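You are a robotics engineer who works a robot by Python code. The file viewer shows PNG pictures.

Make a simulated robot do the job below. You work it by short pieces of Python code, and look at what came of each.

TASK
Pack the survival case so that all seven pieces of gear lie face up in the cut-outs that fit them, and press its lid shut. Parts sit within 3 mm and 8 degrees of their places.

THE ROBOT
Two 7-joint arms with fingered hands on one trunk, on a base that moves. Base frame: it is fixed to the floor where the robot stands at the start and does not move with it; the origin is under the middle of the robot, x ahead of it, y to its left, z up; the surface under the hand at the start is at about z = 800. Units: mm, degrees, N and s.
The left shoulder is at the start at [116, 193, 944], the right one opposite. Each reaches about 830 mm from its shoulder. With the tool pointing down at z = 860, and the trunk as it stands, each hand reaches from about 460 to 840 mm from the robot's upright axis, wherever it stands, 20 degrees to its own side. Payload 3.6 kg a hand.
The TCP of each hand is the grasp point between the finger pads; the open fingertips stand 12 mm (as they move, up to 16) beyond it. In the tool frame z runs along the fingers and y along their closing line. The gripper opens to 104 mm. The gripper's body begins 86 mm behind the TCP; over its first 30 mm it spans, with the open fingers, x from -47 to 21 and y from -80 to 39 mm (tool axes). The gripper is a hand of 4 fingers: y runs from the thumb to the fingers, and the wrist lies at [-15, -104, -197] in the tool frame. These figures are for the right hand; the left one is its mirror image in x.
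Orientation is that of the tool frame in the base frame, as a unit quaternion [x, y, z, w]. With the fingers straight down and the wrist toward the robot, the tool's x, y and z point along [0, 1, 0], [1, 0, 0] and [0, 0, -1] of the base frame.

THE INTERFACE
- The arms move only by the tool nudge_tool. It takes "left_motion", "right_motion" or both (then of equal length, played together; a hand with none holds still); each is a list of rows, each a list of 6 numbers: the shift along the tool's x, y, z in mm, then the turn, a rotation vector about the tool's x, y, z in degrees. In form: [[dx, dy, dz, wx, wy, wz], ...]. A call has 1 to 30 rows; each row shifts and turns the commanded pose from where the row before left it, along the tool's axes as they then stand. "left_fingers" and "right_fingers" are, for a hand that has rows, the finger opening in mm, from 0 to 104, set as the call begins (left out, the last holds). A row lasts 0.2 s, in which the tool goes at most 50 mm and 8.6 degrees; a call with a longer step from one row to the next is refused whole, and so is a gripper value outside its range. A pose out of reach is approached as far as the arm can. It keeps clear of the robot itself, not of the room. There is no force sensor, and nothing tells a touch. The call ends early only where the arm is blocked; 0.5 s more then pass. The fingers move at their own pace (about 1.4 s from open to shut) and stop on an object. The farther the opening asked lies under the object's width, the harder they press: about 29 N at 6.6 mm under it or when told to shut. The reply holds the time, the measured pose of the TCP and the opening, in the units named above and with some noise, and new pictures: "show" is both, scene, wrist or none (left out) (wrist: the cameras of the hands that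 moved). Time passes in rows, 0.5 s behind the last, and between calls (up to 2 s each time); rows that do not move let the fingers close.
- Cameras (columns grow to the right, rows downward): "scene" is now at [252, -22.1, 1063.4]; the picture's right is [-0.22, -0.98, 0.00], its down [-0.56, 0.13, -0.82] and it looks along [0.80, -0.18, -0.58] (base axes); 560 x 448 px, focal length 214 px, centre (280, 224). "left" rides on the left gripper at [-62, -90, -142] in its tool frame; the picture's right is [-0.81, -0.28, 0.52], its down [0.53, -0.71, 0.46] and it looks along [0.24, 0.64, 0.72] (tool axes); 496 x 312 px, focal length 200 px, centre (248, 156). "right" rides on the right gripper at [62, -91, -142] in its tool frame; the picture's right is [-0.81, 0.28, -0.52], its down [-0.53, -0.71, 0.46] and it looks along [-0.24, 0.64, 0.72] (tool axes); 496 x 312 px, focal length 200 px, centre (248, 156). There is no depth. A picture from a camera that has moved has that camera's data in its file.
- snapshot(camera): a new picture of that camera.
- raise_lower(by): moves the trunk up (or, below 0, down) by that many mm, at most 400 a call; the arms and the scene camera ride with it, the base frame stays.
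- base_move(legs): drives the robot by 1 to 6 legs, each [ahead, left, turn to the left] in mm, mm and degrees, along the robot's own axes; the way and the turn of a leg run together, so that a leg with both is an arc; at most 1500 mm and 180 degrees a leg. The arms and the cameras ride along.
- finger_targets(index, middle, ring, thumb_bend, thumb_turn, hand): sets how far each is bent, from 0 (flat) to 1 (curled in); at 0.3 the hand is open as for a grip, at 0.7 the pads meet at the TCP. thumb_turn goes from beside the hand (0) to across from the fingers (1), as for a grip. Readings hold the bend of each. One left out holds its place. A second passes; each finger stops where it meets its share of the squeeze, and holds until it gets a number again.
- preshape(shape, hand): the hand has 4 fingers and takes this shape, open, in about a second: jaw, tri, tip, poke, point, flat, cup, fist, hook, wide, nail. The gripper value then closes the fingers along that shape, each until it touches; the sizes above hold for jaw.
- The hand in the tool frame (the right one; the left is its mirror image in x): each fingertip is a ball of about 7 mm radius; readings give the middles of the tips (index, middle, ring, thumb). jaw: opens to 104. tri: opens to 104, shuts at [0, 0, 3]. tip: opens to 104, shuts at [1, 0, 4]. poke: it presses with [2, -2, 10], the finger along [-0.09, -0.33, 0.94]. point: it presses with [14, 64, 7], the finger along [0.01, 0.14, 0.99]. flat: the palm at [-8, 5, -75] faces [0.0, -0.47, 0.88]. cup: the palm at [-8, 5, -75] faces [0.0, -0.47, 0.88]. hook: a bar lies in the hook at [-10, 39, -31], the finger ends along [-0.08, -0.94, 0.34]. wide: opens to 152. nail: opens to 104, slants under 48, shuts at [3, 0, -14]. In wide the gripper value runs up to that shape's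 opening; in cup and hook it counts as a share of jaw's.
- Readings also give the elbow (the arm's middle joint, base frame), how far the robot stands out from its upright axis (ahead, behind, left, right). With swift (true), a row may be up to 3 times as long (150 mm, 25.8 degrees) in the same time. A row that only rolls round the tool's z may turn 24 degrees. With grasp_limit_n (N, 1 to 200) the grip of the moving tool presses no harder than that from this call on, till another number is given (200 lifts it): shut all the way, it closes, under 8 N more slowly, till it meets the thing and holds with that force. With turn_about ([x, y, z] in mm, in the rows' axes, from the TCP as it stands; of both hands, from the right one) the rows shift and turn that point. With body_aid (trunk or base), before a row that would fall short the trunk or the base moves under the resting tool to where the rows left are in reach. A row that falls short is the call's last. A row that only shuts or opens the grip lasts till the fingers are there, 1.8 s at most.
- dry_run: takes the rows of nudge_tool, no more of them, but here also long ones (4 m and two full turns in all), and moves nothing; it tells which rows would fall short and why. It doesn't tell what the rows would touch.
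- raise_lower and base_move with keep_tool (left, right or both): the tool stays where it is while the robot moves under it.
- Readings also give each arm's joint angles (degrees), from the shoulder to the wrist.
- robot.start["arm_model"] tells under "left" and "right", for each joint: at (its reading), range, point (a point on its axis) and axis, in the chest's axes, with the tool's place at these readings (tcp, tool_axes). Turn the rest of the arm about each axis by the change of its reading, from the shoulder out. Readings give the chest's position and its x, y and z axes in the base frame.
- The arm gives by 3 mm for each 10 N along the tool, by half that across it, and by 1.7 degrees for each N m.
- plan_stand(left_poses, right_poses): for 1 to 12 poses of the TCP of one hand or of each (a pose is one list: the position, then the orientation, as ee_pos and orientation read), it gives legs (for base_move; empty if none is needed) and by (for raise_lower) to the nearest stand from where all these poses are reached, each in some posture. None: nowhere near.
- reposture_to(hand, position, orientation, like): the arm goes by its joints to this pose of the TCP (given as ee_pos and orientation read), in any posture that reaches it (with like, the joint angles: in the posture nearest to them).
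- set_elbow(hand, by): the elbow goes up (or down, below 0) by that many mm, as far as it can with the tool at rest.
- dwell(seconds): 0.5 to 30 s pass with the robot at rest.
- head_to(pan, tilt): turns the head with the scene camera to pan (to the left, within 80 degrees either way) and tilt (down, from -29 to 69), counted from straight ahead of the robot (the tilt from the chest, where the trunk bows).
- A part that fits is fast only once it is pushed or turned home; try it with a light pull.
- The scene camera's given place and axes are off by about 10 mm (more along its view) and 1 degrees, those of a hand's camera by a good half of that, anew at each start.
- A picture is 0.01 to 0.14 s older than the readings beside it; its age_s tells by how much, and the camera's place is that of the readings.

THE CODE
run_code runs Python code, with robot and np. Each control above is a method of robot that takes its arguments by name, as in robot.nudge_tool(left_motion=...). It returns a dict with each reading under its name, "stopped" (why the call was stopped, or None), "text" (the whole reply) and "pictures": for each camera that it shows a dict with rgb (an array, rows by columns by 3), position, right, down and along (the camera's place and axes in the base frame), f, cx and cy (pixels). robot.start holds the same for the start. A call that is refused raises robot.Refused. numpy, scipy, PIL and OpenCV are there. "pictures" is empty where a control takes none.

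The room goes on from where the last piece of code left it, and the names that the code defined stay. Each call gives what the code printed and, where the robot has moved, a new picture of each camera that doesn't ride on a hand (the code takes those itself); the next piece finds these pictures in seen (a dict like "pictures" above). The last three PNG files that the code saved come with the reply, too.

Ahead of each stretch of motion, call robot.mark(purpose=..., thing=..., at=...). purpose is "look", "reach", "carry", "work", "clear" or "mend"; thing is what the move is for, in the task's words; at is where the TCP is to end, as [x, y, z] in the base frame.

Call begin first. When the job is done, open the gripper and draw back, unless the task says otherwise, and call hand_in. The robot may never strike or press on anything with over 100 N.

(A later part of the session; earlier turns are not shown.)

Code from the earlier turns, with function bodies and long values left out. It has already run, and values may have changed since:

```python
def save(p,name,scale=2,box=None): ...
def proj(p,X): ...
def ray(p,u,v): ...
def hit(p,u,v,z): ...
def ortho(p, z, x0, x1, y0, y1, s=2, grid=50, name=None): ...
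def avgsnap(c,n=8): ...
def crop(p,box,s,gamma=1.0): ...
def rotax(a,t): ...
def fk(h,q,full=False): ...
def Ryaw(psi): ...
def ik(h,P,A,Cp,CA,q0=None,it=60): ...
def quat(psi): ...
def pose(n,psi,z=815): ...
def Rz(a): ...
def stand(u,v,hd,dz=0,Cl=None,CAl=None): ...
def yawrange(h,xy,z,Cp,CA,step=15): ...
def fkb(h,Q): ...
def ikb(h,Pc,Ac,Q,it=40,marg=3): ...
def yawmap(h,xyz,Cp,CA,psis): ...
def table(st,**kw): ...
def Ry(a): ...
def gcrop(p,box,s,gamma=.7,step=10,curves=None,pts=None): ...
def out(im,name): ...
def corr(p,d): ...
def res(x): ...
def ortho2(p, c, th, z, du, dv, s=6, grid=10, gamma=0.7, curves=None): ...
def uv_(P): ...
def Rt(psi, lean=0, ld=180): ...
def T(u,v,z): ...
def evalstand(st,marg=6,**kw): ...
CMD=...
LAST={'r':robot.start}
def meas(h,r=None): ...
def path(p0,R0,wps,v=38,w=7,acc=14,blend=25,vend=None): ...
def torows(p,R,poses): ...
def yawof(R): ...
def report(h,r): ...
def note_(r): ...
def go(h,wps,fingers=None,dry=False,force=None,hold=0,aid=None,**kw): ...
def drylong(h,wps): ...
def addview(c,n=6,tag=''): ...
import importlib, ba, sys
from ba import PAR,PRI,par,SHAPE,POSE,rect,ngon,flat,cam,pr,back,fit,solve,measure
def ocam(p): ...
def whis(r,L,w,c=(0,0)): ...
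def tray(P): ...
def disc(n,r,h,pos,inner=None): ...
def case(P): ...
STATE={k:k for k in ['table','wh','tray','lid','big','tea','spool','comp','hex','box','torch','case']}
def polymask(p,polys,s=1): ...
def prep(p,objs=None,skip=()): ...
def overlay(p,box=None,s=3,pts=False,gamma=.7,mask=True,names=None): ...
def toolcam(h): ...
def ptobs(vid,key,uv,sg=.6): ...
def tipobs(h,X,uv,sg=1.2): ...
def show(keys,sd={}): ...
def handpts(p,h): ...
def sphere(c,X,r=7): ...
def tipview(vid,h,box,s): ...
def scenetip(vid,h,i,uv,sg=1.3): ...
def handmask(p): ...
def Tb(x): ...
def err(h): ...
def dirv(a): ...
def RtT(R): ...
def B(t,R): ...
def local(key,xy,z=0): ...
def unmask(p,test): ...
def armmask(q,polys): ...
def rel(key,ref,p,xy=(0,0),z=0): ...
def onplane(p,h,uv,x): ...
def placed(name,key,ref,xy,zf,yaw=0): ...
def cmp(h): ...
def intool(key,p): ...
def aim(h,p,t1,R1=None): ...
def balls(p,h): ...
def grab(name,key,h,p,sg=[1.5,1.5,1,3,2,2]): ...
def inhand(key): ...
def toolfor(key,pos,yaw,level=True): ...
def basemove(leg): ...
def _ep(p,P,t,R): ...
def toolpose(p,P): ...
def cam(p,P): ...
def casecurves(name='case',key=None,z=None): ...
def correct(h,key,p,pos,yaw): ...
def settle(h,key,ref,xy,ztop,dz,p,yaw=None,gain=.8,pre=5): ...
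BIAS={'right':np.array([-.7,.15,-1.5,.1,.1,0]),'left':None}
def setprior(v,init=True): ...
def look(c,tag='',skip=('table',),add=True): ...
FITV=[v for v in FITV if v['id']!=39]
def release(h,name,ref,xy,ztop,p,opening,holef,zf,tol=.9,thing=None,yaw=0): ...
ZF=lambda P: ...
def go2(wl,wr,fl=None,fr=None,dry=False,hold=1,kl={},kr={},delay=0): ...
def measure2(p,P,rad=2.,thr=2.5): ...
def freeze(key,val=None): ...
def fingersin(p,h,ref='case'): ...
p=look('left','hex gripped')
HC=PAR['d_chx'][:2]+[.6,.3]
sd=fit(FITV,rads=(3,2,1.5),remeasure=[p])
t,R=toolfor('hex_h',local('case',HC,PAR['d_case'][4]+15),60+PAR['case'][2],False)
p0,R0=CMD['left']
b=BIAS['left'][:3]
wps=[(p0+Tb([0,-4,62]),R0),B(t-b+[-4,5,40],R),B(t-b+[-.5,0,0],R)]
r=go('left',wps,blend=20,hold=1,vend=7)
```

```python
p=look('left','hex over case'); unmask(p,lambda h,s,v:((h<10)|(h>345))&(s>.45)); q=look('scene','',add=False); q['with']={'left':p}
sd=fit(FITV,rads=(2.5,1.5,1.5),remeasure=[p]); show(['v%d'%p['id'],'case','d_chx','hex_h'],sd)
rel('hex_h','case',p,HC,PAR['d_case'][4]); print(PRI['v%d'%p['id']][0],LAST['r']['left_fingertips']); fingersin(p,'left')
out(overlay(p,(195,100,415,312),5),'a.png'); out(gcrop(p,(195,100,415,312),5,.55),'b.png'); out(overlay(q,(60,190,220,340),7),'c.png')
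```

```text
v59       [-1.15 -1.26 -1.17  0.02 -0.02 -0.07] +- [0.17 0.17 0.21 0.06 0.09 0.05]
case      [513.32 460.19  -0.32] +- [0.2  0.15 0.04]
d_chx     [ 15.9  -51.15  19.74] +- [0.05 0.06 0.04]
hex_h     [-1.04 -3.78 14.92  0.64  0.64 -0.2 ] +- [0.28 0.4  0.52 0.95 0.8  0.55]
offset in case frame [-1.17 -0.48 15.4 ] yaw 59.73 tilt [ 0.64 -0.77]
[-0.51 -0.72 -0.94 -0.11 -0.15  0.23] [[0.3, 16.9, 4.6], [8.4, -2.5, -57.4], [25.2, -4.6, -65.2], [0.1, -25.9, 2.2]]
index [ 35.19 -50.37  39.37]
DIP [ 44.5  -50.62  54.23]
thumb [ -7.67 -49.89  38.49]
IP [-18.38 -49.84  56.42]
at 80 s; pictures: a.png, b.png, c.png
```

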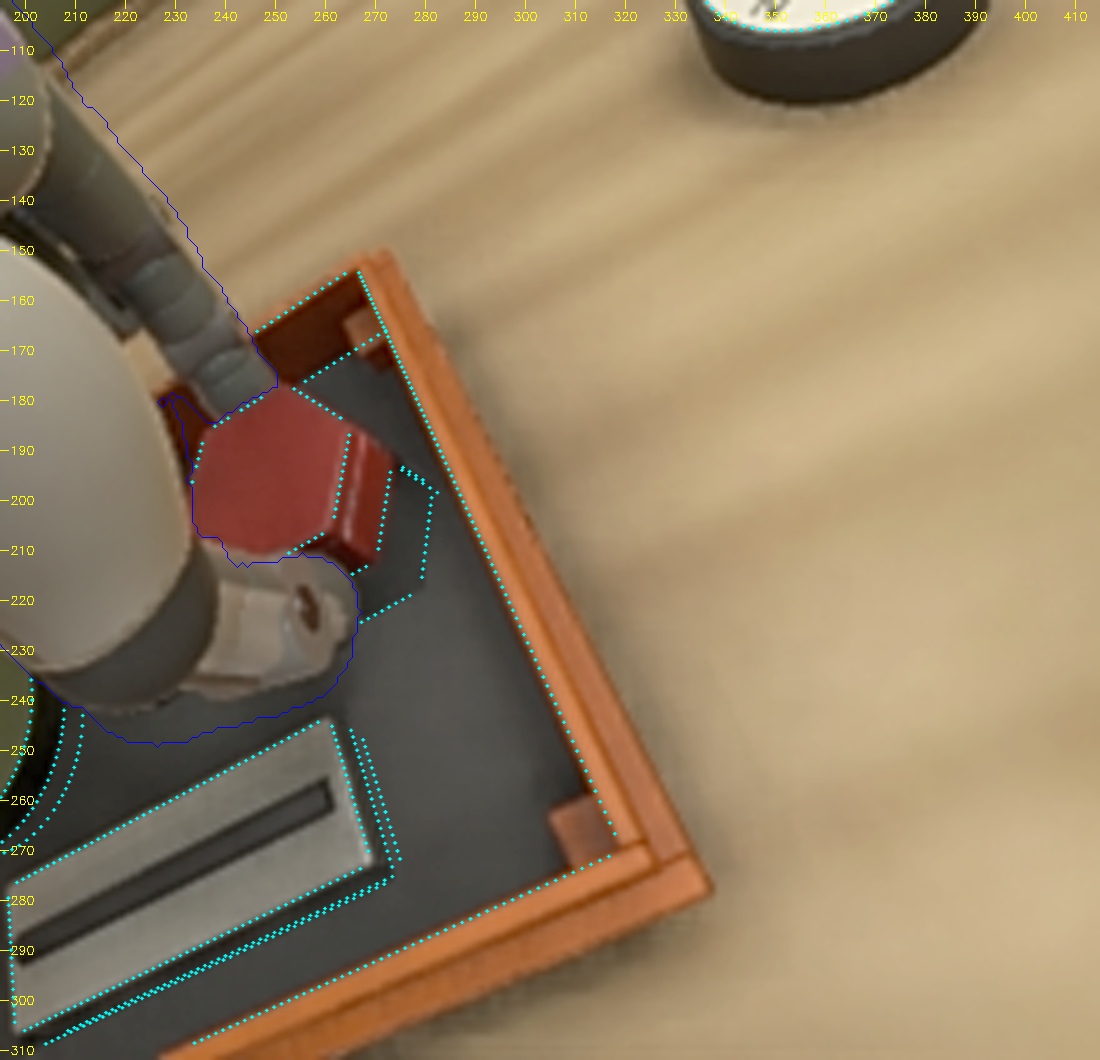

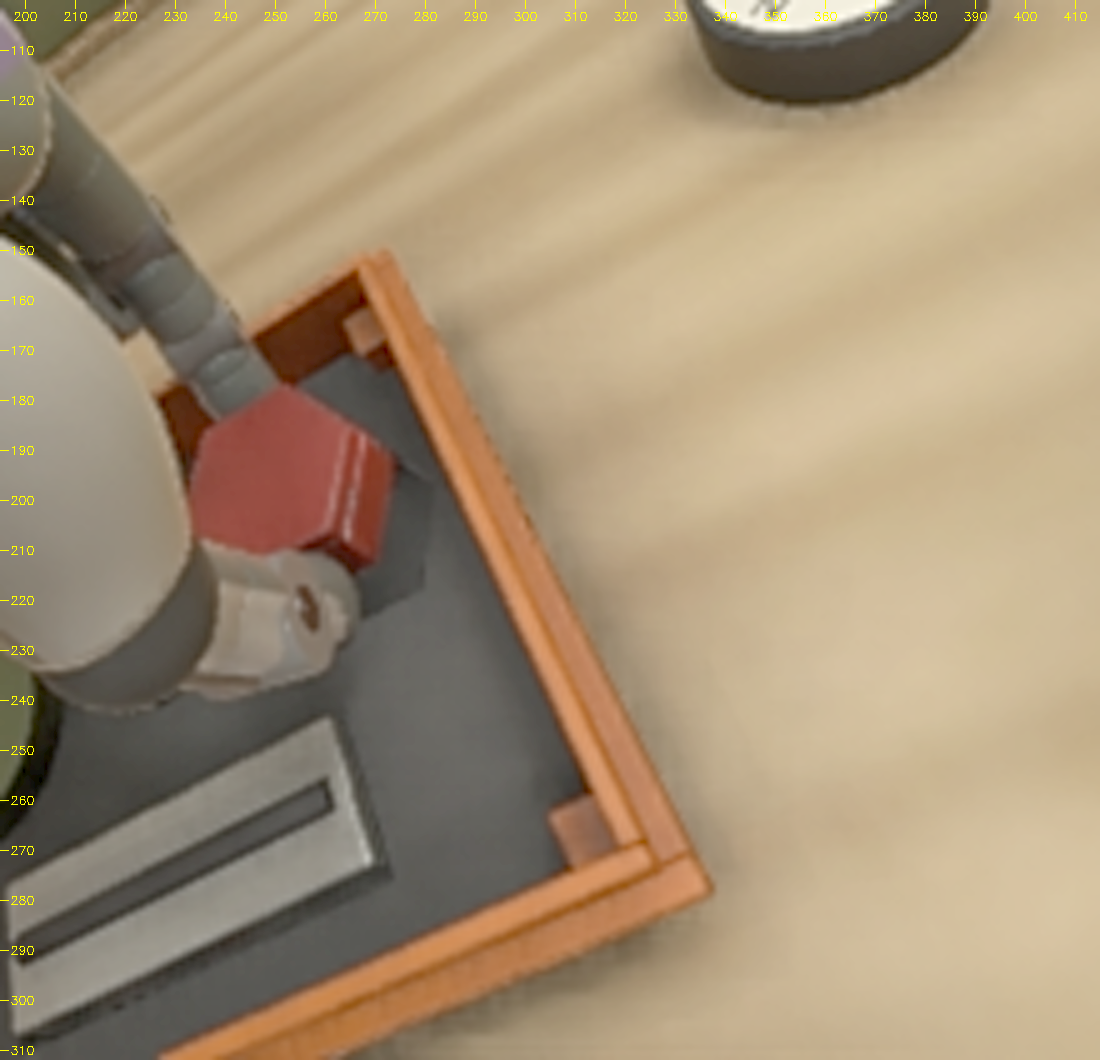

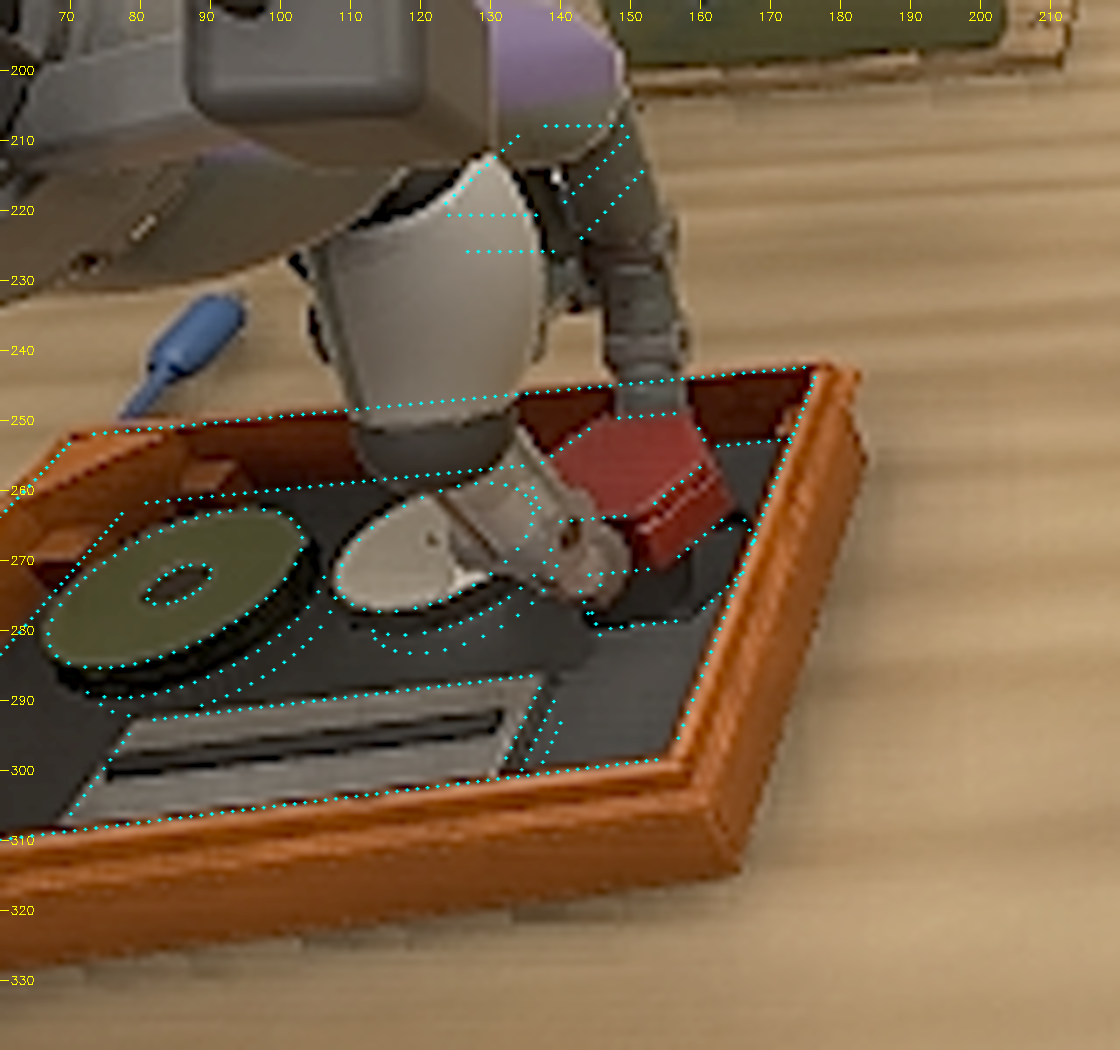

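```python
freeze('hex_h'); HC=HC+[.2,0]
_look=look
def settle(h,key,ref,xy,ztop,dz,p,yaw=None,gain=.8,pre=5):
    o,Ro=POSE[key](PAR,p); tgt=local(ref,xy,ztop+dz); tgt[:2]=o[:2]+gain*(tgt-o)[:2]
    if yaw is None: yaw=np.degrees(np.arctan2(Ro[1,0],Ro[0,0]))
    P1,R1=correct(h,key,p,tgt,yaw)
    wps=[(P1+[0,0,pre],R1),(P1,R1)] if o[2]-tgt[2]>pre+2 else [(P1,R1)]
    r=go(h,wps,v=7,acc=4,vend=2,blend=2,hold=2)
    nm=[k for k in STATE if STATE[k]==key][0]
    p=look(h,key+' in',skip=('table',nm)); sd=fit(FITV,rads=(2,1.5),remeasure=[p]); show(['v%d'%p['id']],sd); rel(key,ref,p,xy,ztop); print(r[h+'_fingertips'])
    print('fit-cmd',ba.toolpose(p,PAR)[0]-uv_(CMD[h][0])); p['skip']=('table',)
    return p
p=settle('left','hex_h','case',HC,PAR['d_case'][4],-.8,p,yaw=60+PAR['case'][2],gain=.9,pre=8)
fingersin(p,'left')
out(np.hstack([overlay(p,(215,140,325,280),7),gcrop(p,(215,140,325,280),7,.5)]),'a.png')
q=look('scene','',add=False); out(gcrop(q,(90,210,200,310),9,.6),'b.png')
```

```text
left t 81.5 uvz [533.07 409.75 826.3 ] yaw -0.8 err [-0.92  1.37  1.3 ] [ 0.23  0.19 -0.11] open 26.2 elbow z 935.2 stopped None
v61       [-1.84 -0.86 -0.89 -0.07 -0.06 -0.04] +- [0.16 0.16 0.2  0.05 0.08 0.05]
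offset in case frame [-0.02  0.08 -0.87] yaw 60.22 tilt [ 0.67 -0.76]
[[0.3, 16.9, 4.6], [8.4, -2.5, -57.4], [25.2, -4.6, -65.2], [-0.1, -24.9, 3.0]]
fit-cmd [-1.62  1.87 -0.19]
index [ 36.54 -49.65  23.09]
DIP [ 45.85 -49.81  37.95]
thumb [ -5.26 -49.73  21.5 ]
IP [-15.99 -49.78  40.24]
at 82 s; pictures: scene, a.png, b.png
```

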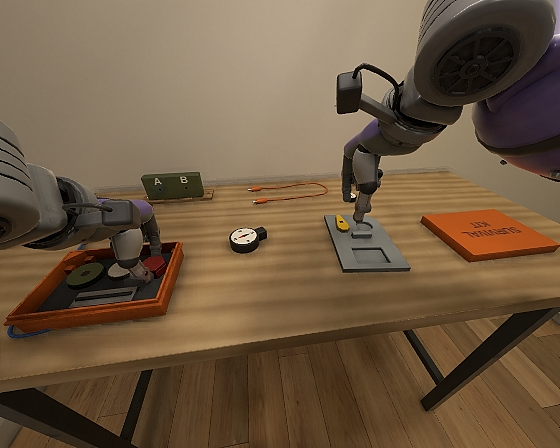

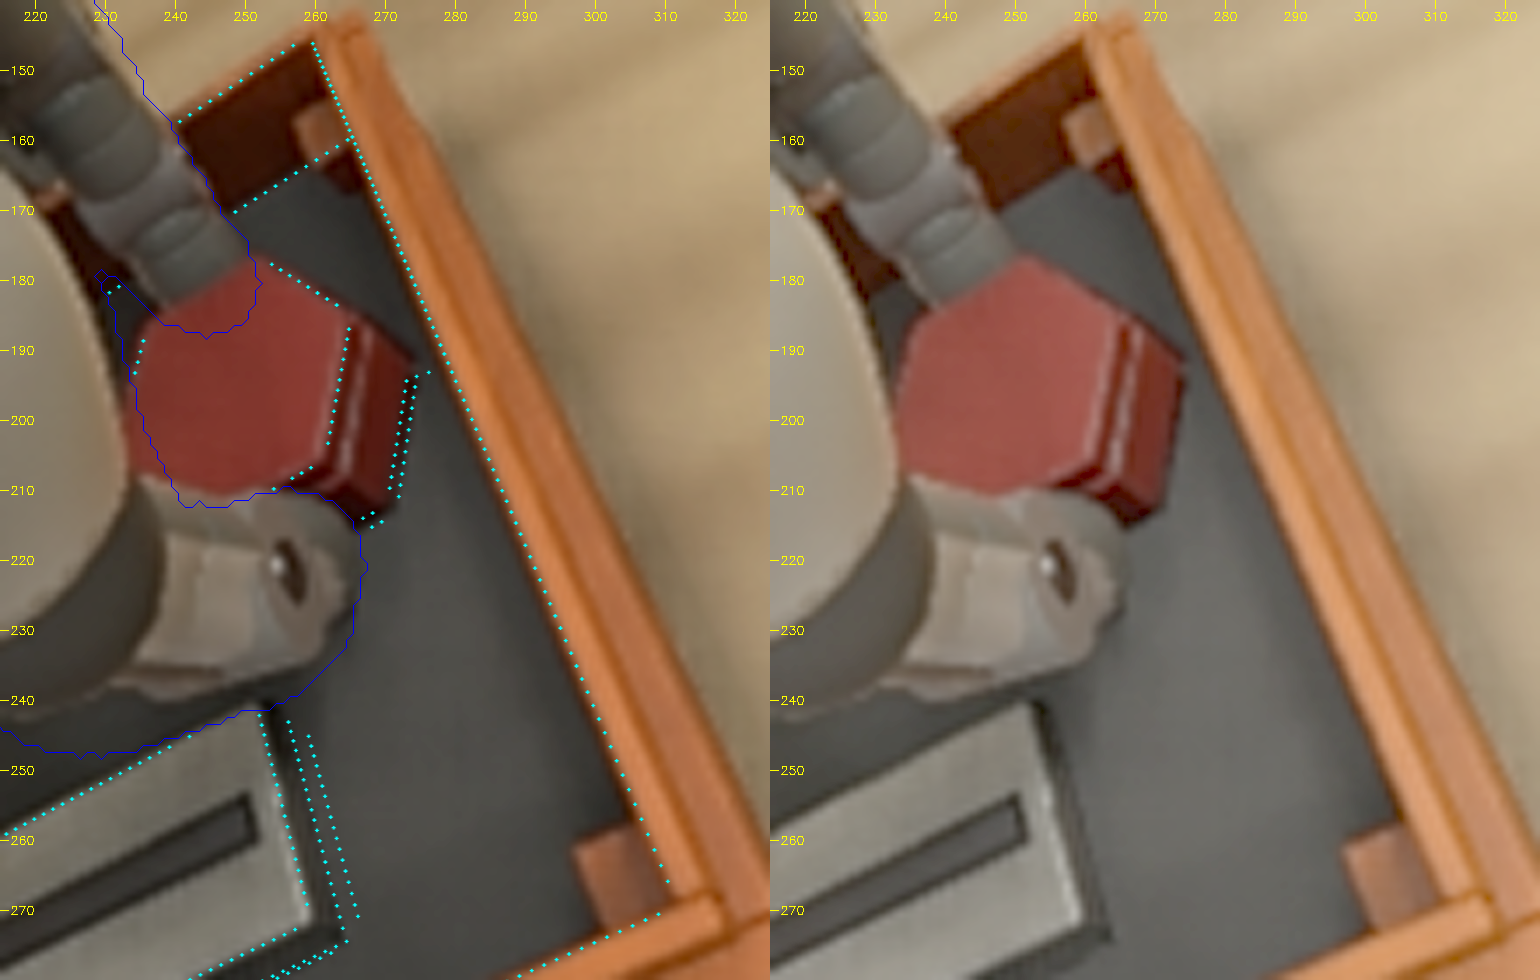

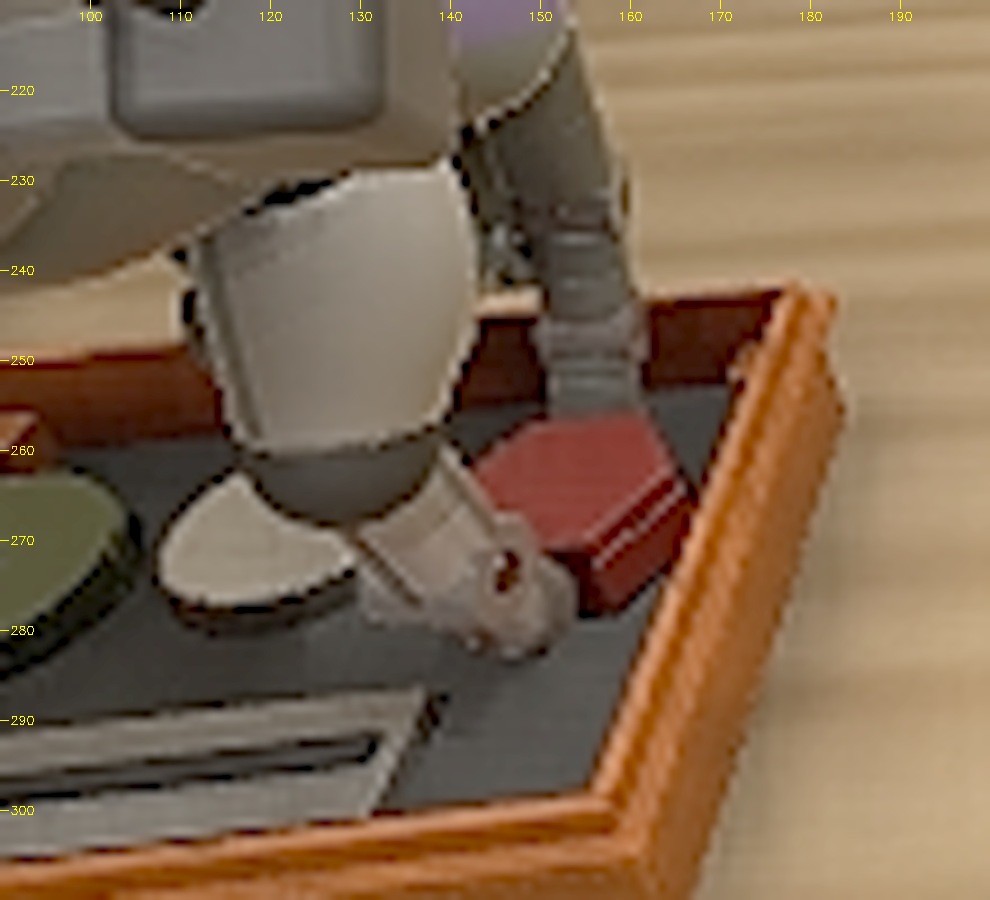

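```python
print(LAST['r']['left_bend'])
robot.mark(purpose='clear',thing='red hexagonal box',at=list(CMD['left'][0]+[0,0,60]))
r=note_(robot.finger_targets(index=0.605,thumb_bend=0.515,hand='left')); report('left',r); print(r['left_bend'],r['left_fingertips'])
placed('hex','hex_p','case',lambda P:P['d_chx'],ZF,60); PRI['hex_p'][1][3]=4
p=look('left','hex released'); sd=fit(FITV,rads=(4,2,1.5),remeasure=[p]); show(['hex_p','v%d'%p['id']],sd); print(PRI['v%d'%p['id']][0])
out(np.hstack([overlay(p,(215,140,325,280),7),gcrop(p,(215,140,325,280),7,.5)]),'a.png')
q=look('scene','',add=False); out(gcrop(q,(90,210,200,310),9,.6),'b.png')
```

```text
[0.61, 1.0, 1.0, 0.56, 1.0]
left t 82.8 uvz [533.1  409.66 826.1 ] yaw -0.8 err [-0.89  1.28  1.1 ] [ 0.23  0.19 -0.11] open 38.6 elbow z 935.2 stopped None
[0.6, 1.0, 1.0, 0.5, 1.0] [[0.5, 18.9, 4.1], [8.9, -4.0, -59.2], [24.7, -4.6, -65.7], [2.3, -34.9, 1.8]]
hex_p     [ 0.39 -0.13 59.44 -0.06  0.71  0.57] +- [1.04 0.6  1.34 1.22 0.93 0.98]
v63       [-0.25 -0.92 -1.47  0.11 -0.02  0.33] +- [0.15 0.16 0.19 0.05 0.09 0.05]
[-1.21 -0.5  -0.59 -0.19 -0.2   0.09]
at 83 s; pictures: scene, a.png, b.png
```

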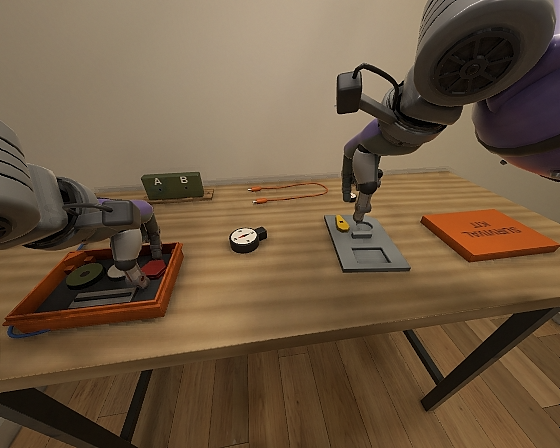

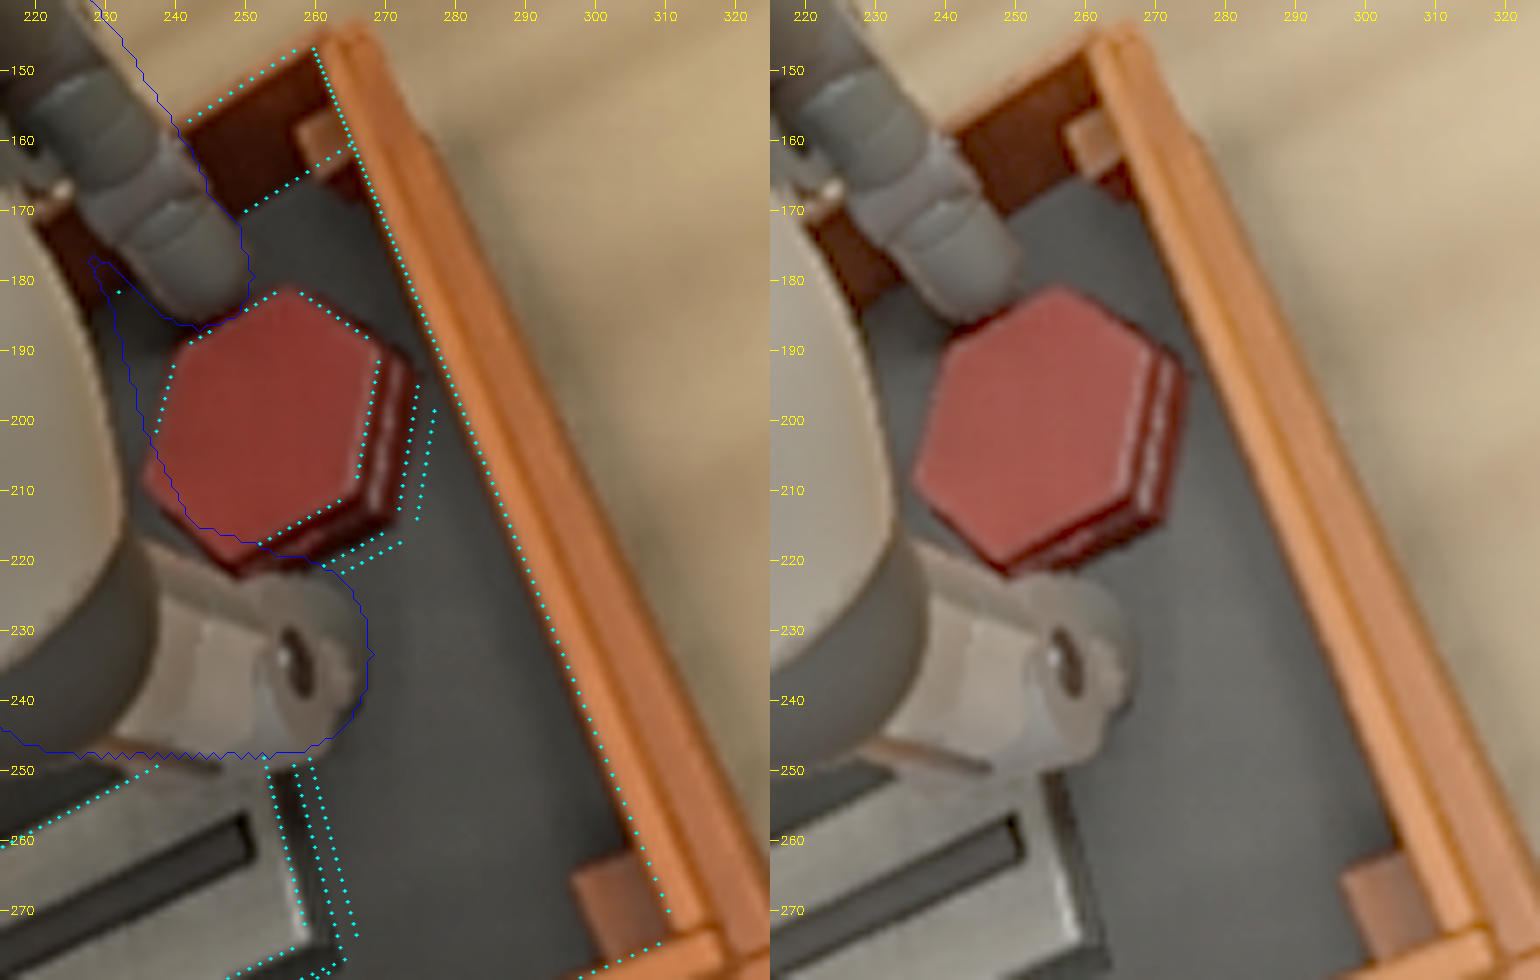

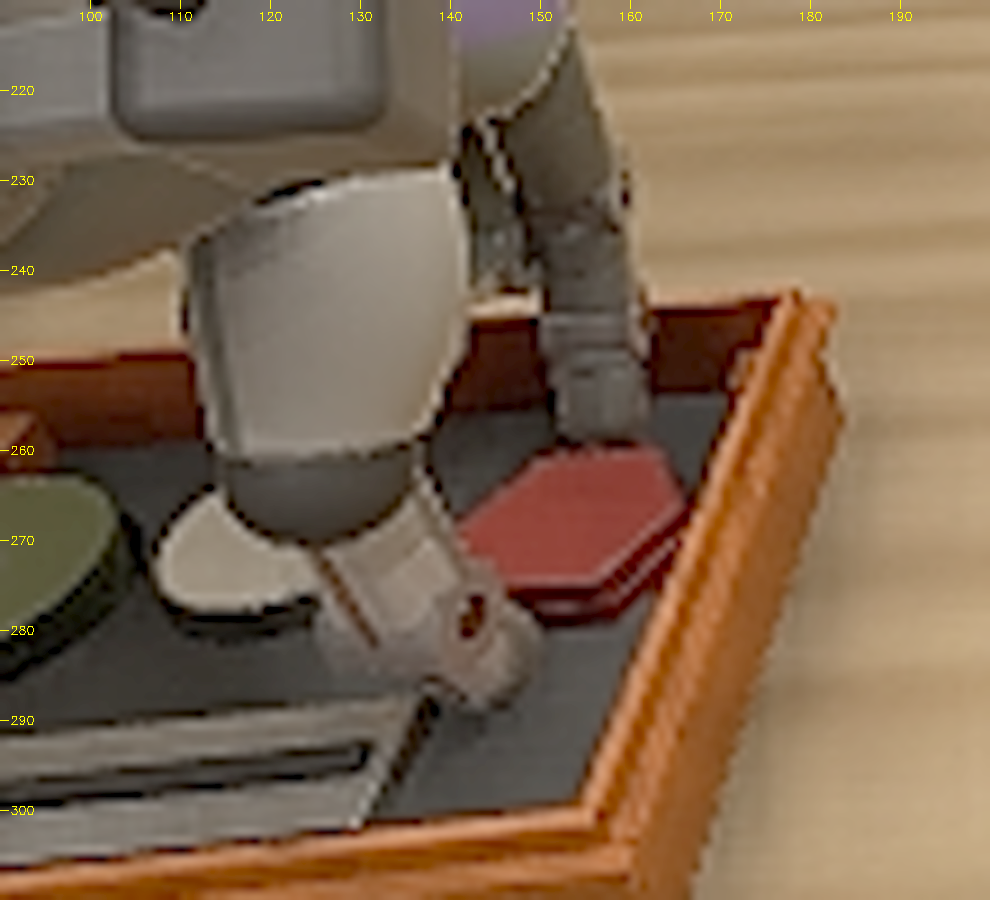

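```python
par('case2',PAR['case'].copy(),[3,3,2]); flat('case2'); STATE['case']='case2'
for v in (p,q): v['objs']=dict(STATE)
setprior(p); sd=fit(FITV,rads=(2.5,2,1.5),remeasure=[p]); show(['case','case2','hex_p','v%d'%p['id']],sd)
def simcam(h,t,R):
    c=toolcam(h); return (t+R@c[0],R@c[1],c[2],c[3])
cor=np.array([local('case2',(a,b),34) for a,b in [(55,80),(-55,80),(-55,-80),(55,-80)]])
for pos,yw in [((650,640,880),-9),((620,640,890),-20),((600,650,890),-25)]:
    print(pos,yw,pr(simcam('left',np.array(pos,float),RtT(Rt(yw))),cor).round().tolist())
```

```text
case      [513.31 460.21  -0.31] +- [0.19 0.14 0.04]
case2     [512.1 460.5  -0.9] +- [0.45 0.31 0.13]
hex_p     [ 0.48 -0.25 59.62  0.46  0.6   0.5 ] +- [1.03 0.6  1.34 1.22 0.92 0.96]
v63       [-1.83 -0.92 -0.92 -0.06 -0.11 -0.02] +- [0.35 0.25 0.22 0.06 0.09 0.11]
(650, 640, 880) -9 [[434.0, 217.0], [768.0, 494.0], [1680.0, 217.0], [686.0, 58.0]]
(620, 640, 890) -20 [[384.0, 168.0], [591.0, 283.0], [821.0, 55.0], [510.0, 36.0]]
(600, 650, 890) -25 [[363.0, 143.0], [533.0, 212.0], [675.0, 21.0], [457.0, 25.0]]
at 83 s; pictures: none, as the robot has not moved
```

```python
p0,R0=CMD['left']
r=go('left',[(p0+Tb([-2,0,55]),R0),(T(665,625,885),Rt(-12))],blend=22)
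tr=PAR['tray']; Rg=Rt(tr[2]); hb=local('tray',PAR['d_hd'][:2],PAR['d_tray'][3]+9.3); tg=hb-RtT(Rg)@np.array([0,0,3.5]); print(tg)
robot.mark(purpose='reach',thing='upper tray',at=list(Tb(tg)))
r=note_(robot.preshape(shape='tri',hand='right')); print(r['right_fingertips'],r['right_opening'])
r=go('right',[(Tb(tg-BIAS['right'][:3]+[0,0,28]),Rg)],fingers=24,v=16,acc=8,vend=6,hold=2); print(r['right_fingertips'])
```

```text
left t 85.5 uvz [663.62 624.93 886.1 ] yaw -12.1 err [-1.38 -0.07  1.1 ] [ 0.11 -0.2  -0.13] open 38.6 elbow z 954.7 stopped None
[560.75  51.75 819.92]
[[8.2, 55.4, 4.1], [-10.1, 54.8, 3.3], [-25.1, -7.0, -55.0], [-0.6, -59.1, 0.6]] 94.7
right t 88.2 uvz [559.86  53.38 846.6 ] yaw -7.2 err [-1.59  1.78 -2.82] [0.1  0.06 0.1 ] open 23.2 elbow z 957.9 stopped None
[[8.4, 18.0, 3.8], [-9.3, 17.8, 4.3], [-25.1, -7.0, -55.0], [-0.5, -19.1, 2.6]]
at 88 s; pictures: scene
```

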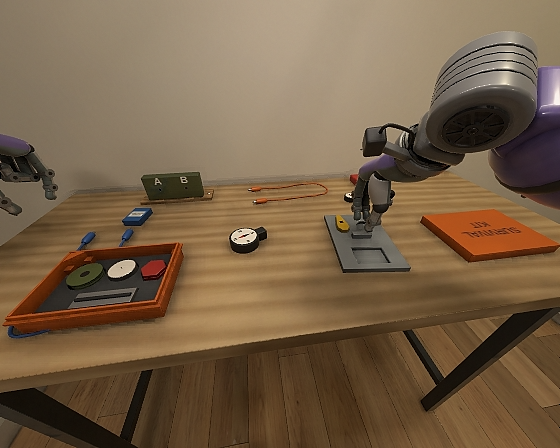

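```python
p=look('right','over handle'); pl_=look('left','left park'); q=look('scene','')
armmask(q,[[(325,0),(560,0),(560,190),(400,190),(385,240),(340,240)],[(0,60),(140,60),(140,200),(0,200)]]); q['skip']=('table','tray','wh','comp','torch')
sd=fit(FITV,rads=(2.5,1.5,1.5),remeasure=[p,pl_,q]); show(['v%d'%p['id'],'tray','d_tray','d_hd','case2','hex_p','spool_p','tea_p','fire_p'],sd)
print(LAST['r']['right_fingertips'],LAST['r']['right_opening']); intool('tray',p)
out(overlay(p),'a.png'); out(overlay(pl_),'b.png'); out(np.hstack([gcrop(q,(0,220,200,345),5,.6),gcrop(q,(305,160,430,285),5,.6)]),'c.png')
```

```text
v65       [-0.44 -0.15  0.59  0.12  0.08  0.06] +- [0.25 0.23 0.16 0.05 0.07 0.05]
tray      [561.07  51.83  -7.25] +- [0.26 0.23 0.05]
d_tray    [79.01 54.09 19.64  8.66  5.78] +- [0.07 0.05 0.15 0.07 0.11]
d_hd      [-0.17 -0.14  4.48 17.28 10.51] +- [0.07 0.09 0.04 0.08 0.14]
case2     [512.32 460.46  -0.97] +- [0.24 0.21 0.06]
hex_p     [ 1.16  0.08 59.71 -0.37  0.58 -0.02] +- [0.6  0.41 1.2  0.66 0.81 0.73]
spool_p   [ 0.85  0.69  0.39 -0.51 -0.01 -0.79] +- [0.11 0.1  2.04 0.1  0.18 0.2 ]
tea_p     [ 1.4   1.36 37.36 -0.83 -0.82 -1.66] +- [0.13 0.12 3.14 0.13 0.21 0.24]
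fire_p    [ 1.53  0.76  0.08 -0.45 -0.01 -0.16] +- [0.07 0.09 0.05 0.11 0.07 0.22]
[[8.4, 18.0, 3.8], [-9.3, 17.8, 4.3], [-25.1, -7.0, -55.0], [-0.5, -19.1, 2.6]] 23.2
tray in tool frame [-0.01  1.42 48.91] tool [559.78  51.94 847.35]
at 88 s; pictures: a.png, b.png, c.png
```

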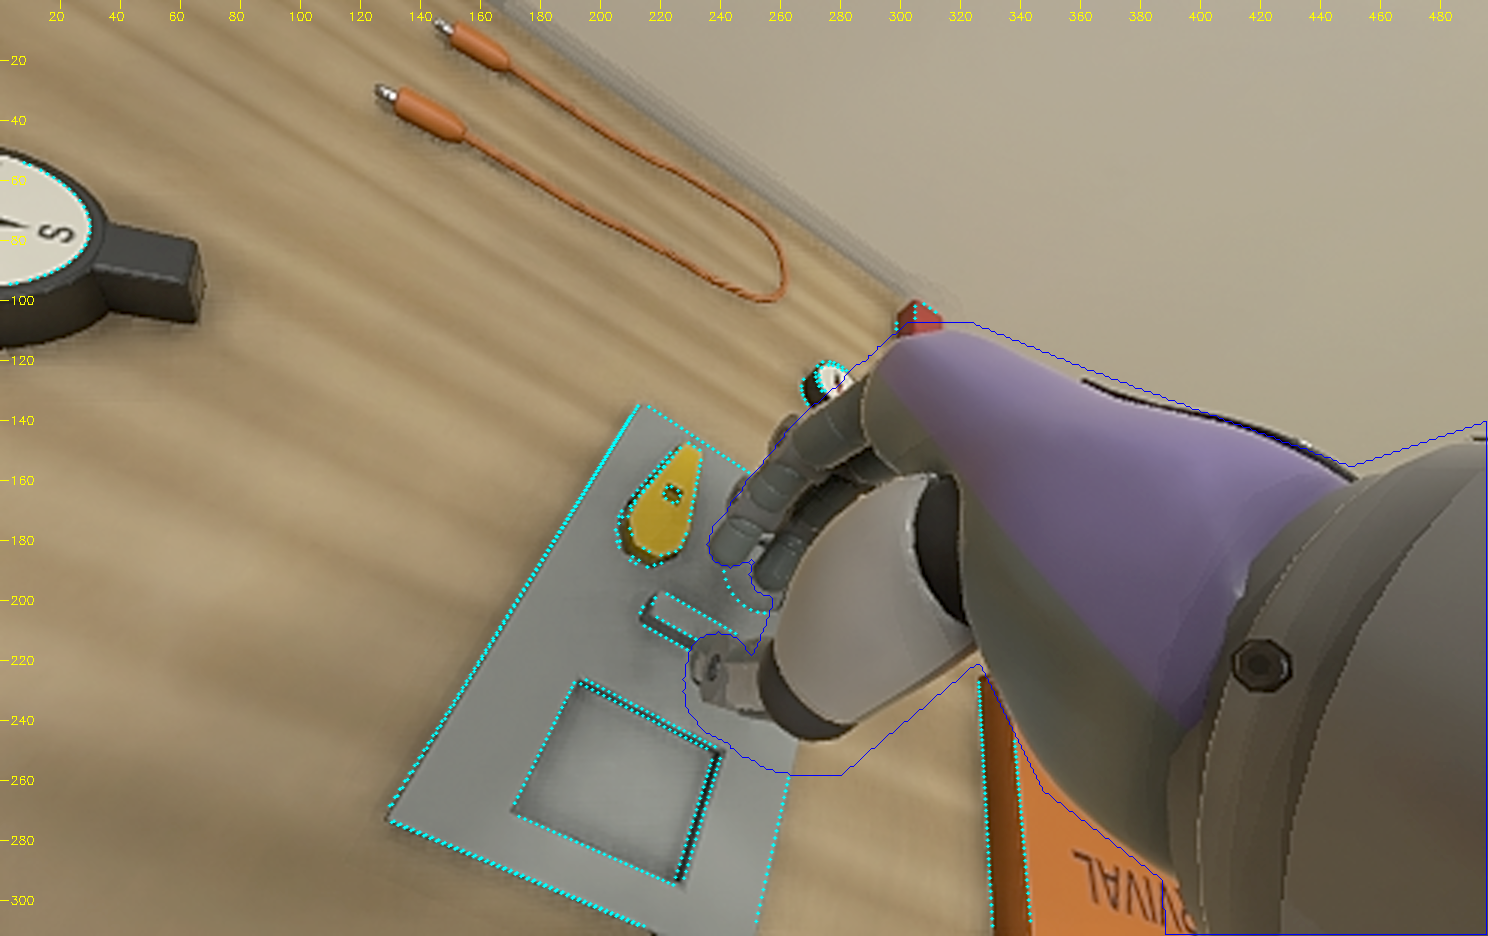

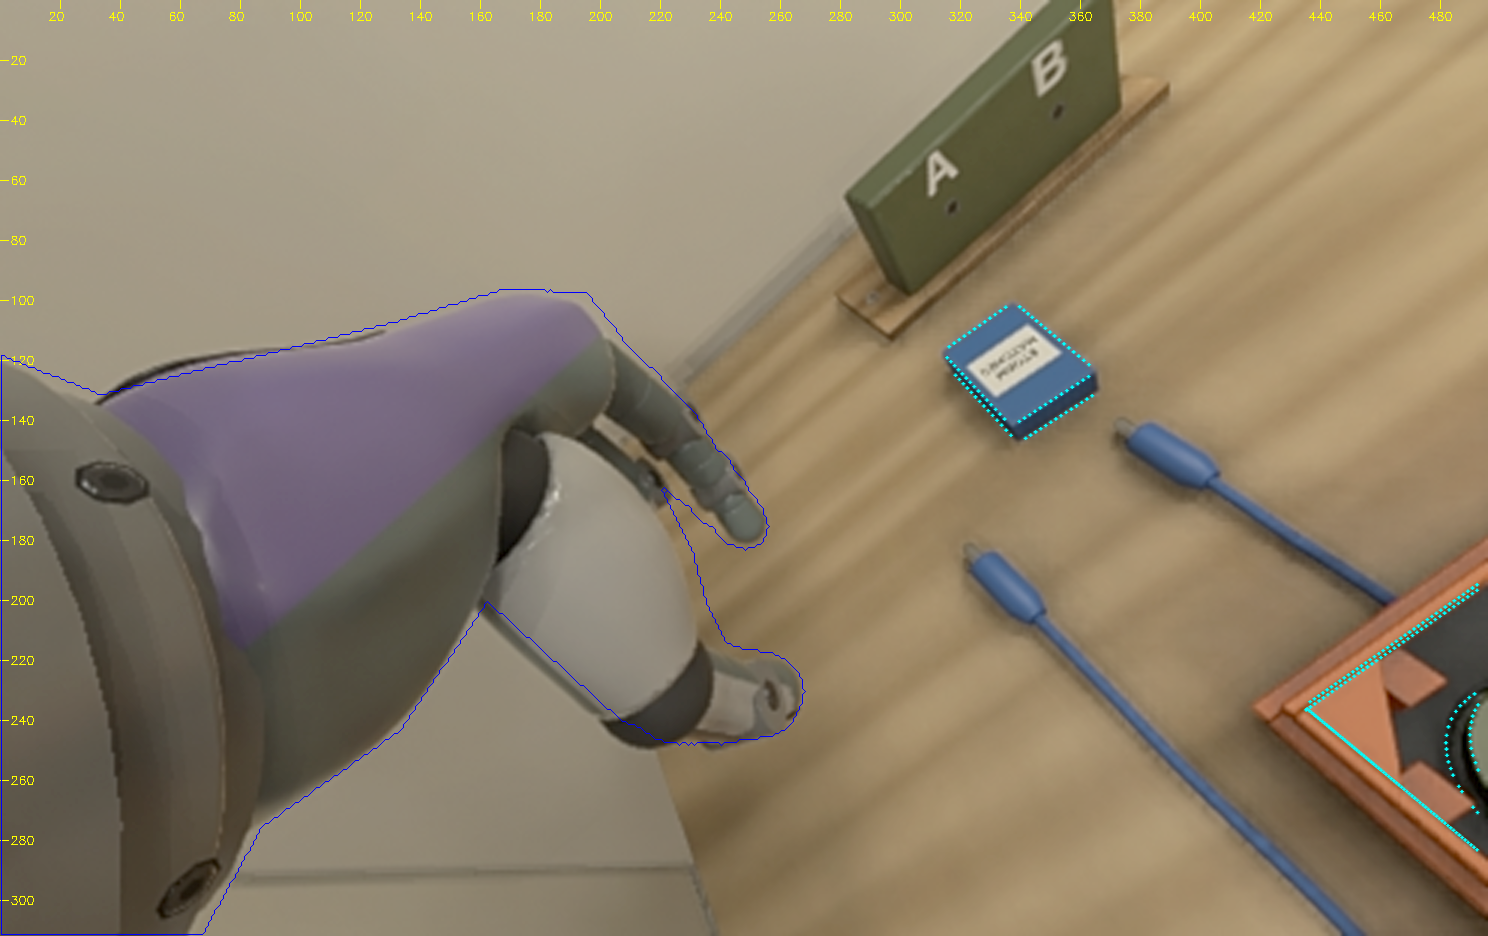

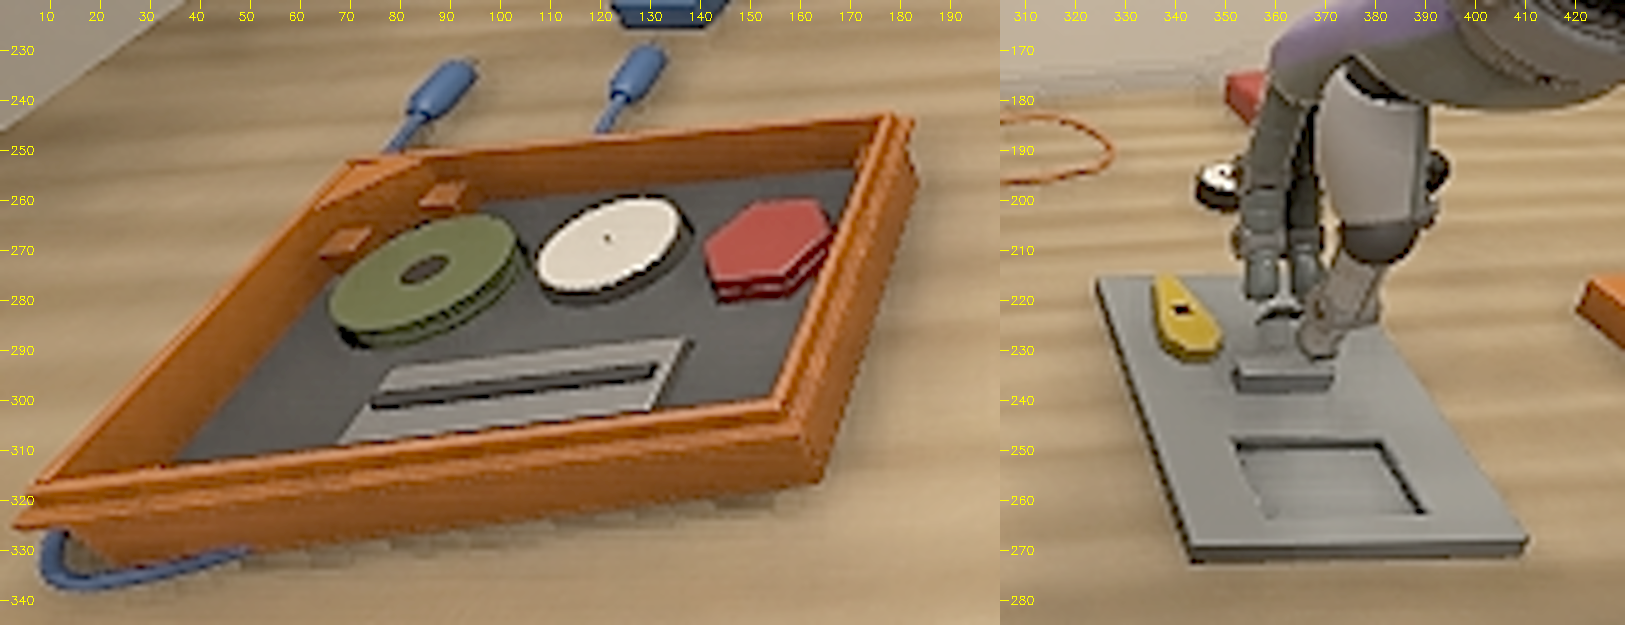

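```python
tr=PAR['tray']; hb=local('tray',PAR['d_hd'][:2]+[0,-1.2],PAR['d_tray'][3]); tg=hb-RtT(Rg)@np.array([0,.8,12.2])
P1,R1=aim('right',p,tg)
r=go('right',[(P1+[0,0,12],R1),(P1,R1)],v=10,acc=6,vend=3,blend=4,hold=1); print(r['right_fingertips'])
p=look('right','at handle'); sd=fit(FITV,rads=(2,1.5),remeasure=[p]); show(['v%d'%p['id'],'tray'],sd); intool('tray',p); print('fit-cmd',ba.toolpose(p,PAR)[0]-uv_(CMD['right'][0]))
out(overlay(p,(190,140,300,270),7),'b.png')
```

```text
right t 89.5 uvz [560.08  51.97 821.1 ] yaw -7.2 err [-1.54  1.68 -0.28] [0.1  0.06 0.01] open 23.5 elbow z 946.5 stopped None
[[8.8, 18.8, 4.2], [-9.4, 19.0, 3.9], [-25.1, -7.0, -55.0], [0.4, -20.0, 3.2]]
v68       [-0.69 -0.18  0.11  0.05  0.11  0.18] +- [0.23 0.21 0.16 0.05 0.06 0.05]
tray      [561.15  51.76  -7.24] +- [0.25 0.22 0.05]
tray in tool frame [ 1.07  0.47 21.85] tool [560.6   50.73 820.28]
fit-cmd [-1.02  0.44 -1.09]
at 90 s; pictures: scene, b.png
```

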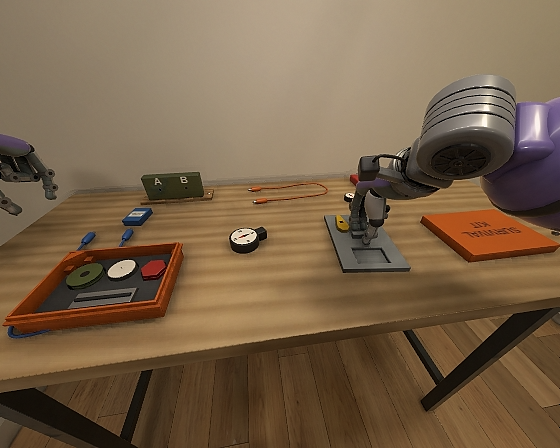

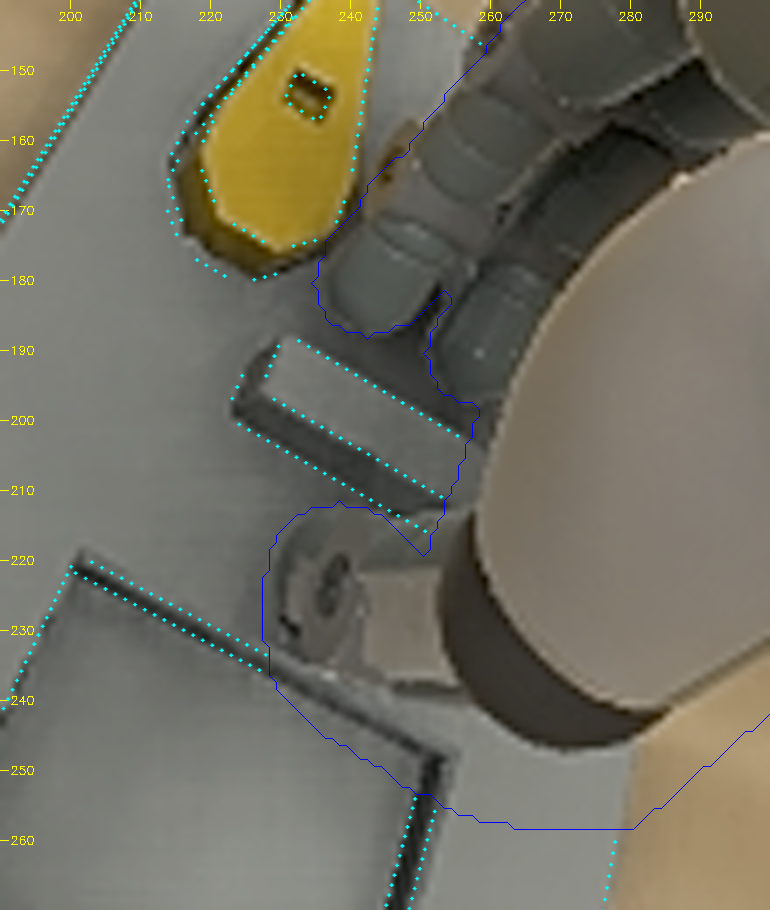

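```python
r=go('right',[(CMD['right'][0]+[0,0,-1.1],CMD['right'][1])],fingers=0,force=20,hold=3); print(r['right_fingertips'])
grab('tray','tray_h','right',p,[2,3,1,2,2,2]); PAR['tray_h'][2]-=.6
p=look('right','tray gripped'); sd=fit(FITV,rads=(3,2,1.5),remeasure=[p]); show(['tray_h','v%d'%p['id']],sd); print('fit-cmd',ba.toolpose(p,PAR)[0]-uv_(CMD['right'][0]))
out(overlay(p,(120,90,330,312),5),'b.png')
t,R=toolfor('tray_h',local('case2',(0,0),PAR['d_case'][3]+12),90+PAR['case2'][2],False); print(t,yawof(ba.RT@R))
p0,R0=CMD['right']; b=BIAS['right'][:3]
drylong('right',[(p0+[0,0,65],R0),B(t-b+[0,0,20],R),B(t-b,R),B(t-b-[0,0,25],R)])
```

```text
right t 90.8 uvz [559.91  52.12 821.4 ] yaw -7.2 err [-1.7   1.83  1.12] [0.1  0.06 0.01] open 1.8 elbow z 946.5 stopped None
[[9.4, 10.6, 5.3], [-7.7, 10.0, 4.5], [-24.2, -6.5, -56.3], [0.2, -9.6, 3.8]]
tray_h [ 1.07  0.47 21.85  0.    0.    0.  ]
tray_h    [ 0.59  1.43 22.45 -0.06 -0.76 -0.59] +- [0.22 0.21 0.34 0.11 0.3  0.23]
v69       [-0.69  0.18  0.14 -0.04  0.13  0.16] +- [0.29 0.33 0.16 0.09 0.06 0.08]
fit-cmd [-1.1   0.92  0.36]
[512.9  459.02 866.79] 89.20735269489427
every row is in reach
right fingertips at the last pose, as now bent (base frame): [[639.0, 258.0, 839.0], [655.0, 252.0, 839.0], [664.0, 230.0, 899.0], [640.0, 236.0, 839.0]]
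at 91 s; pictures: scene, b.png
```

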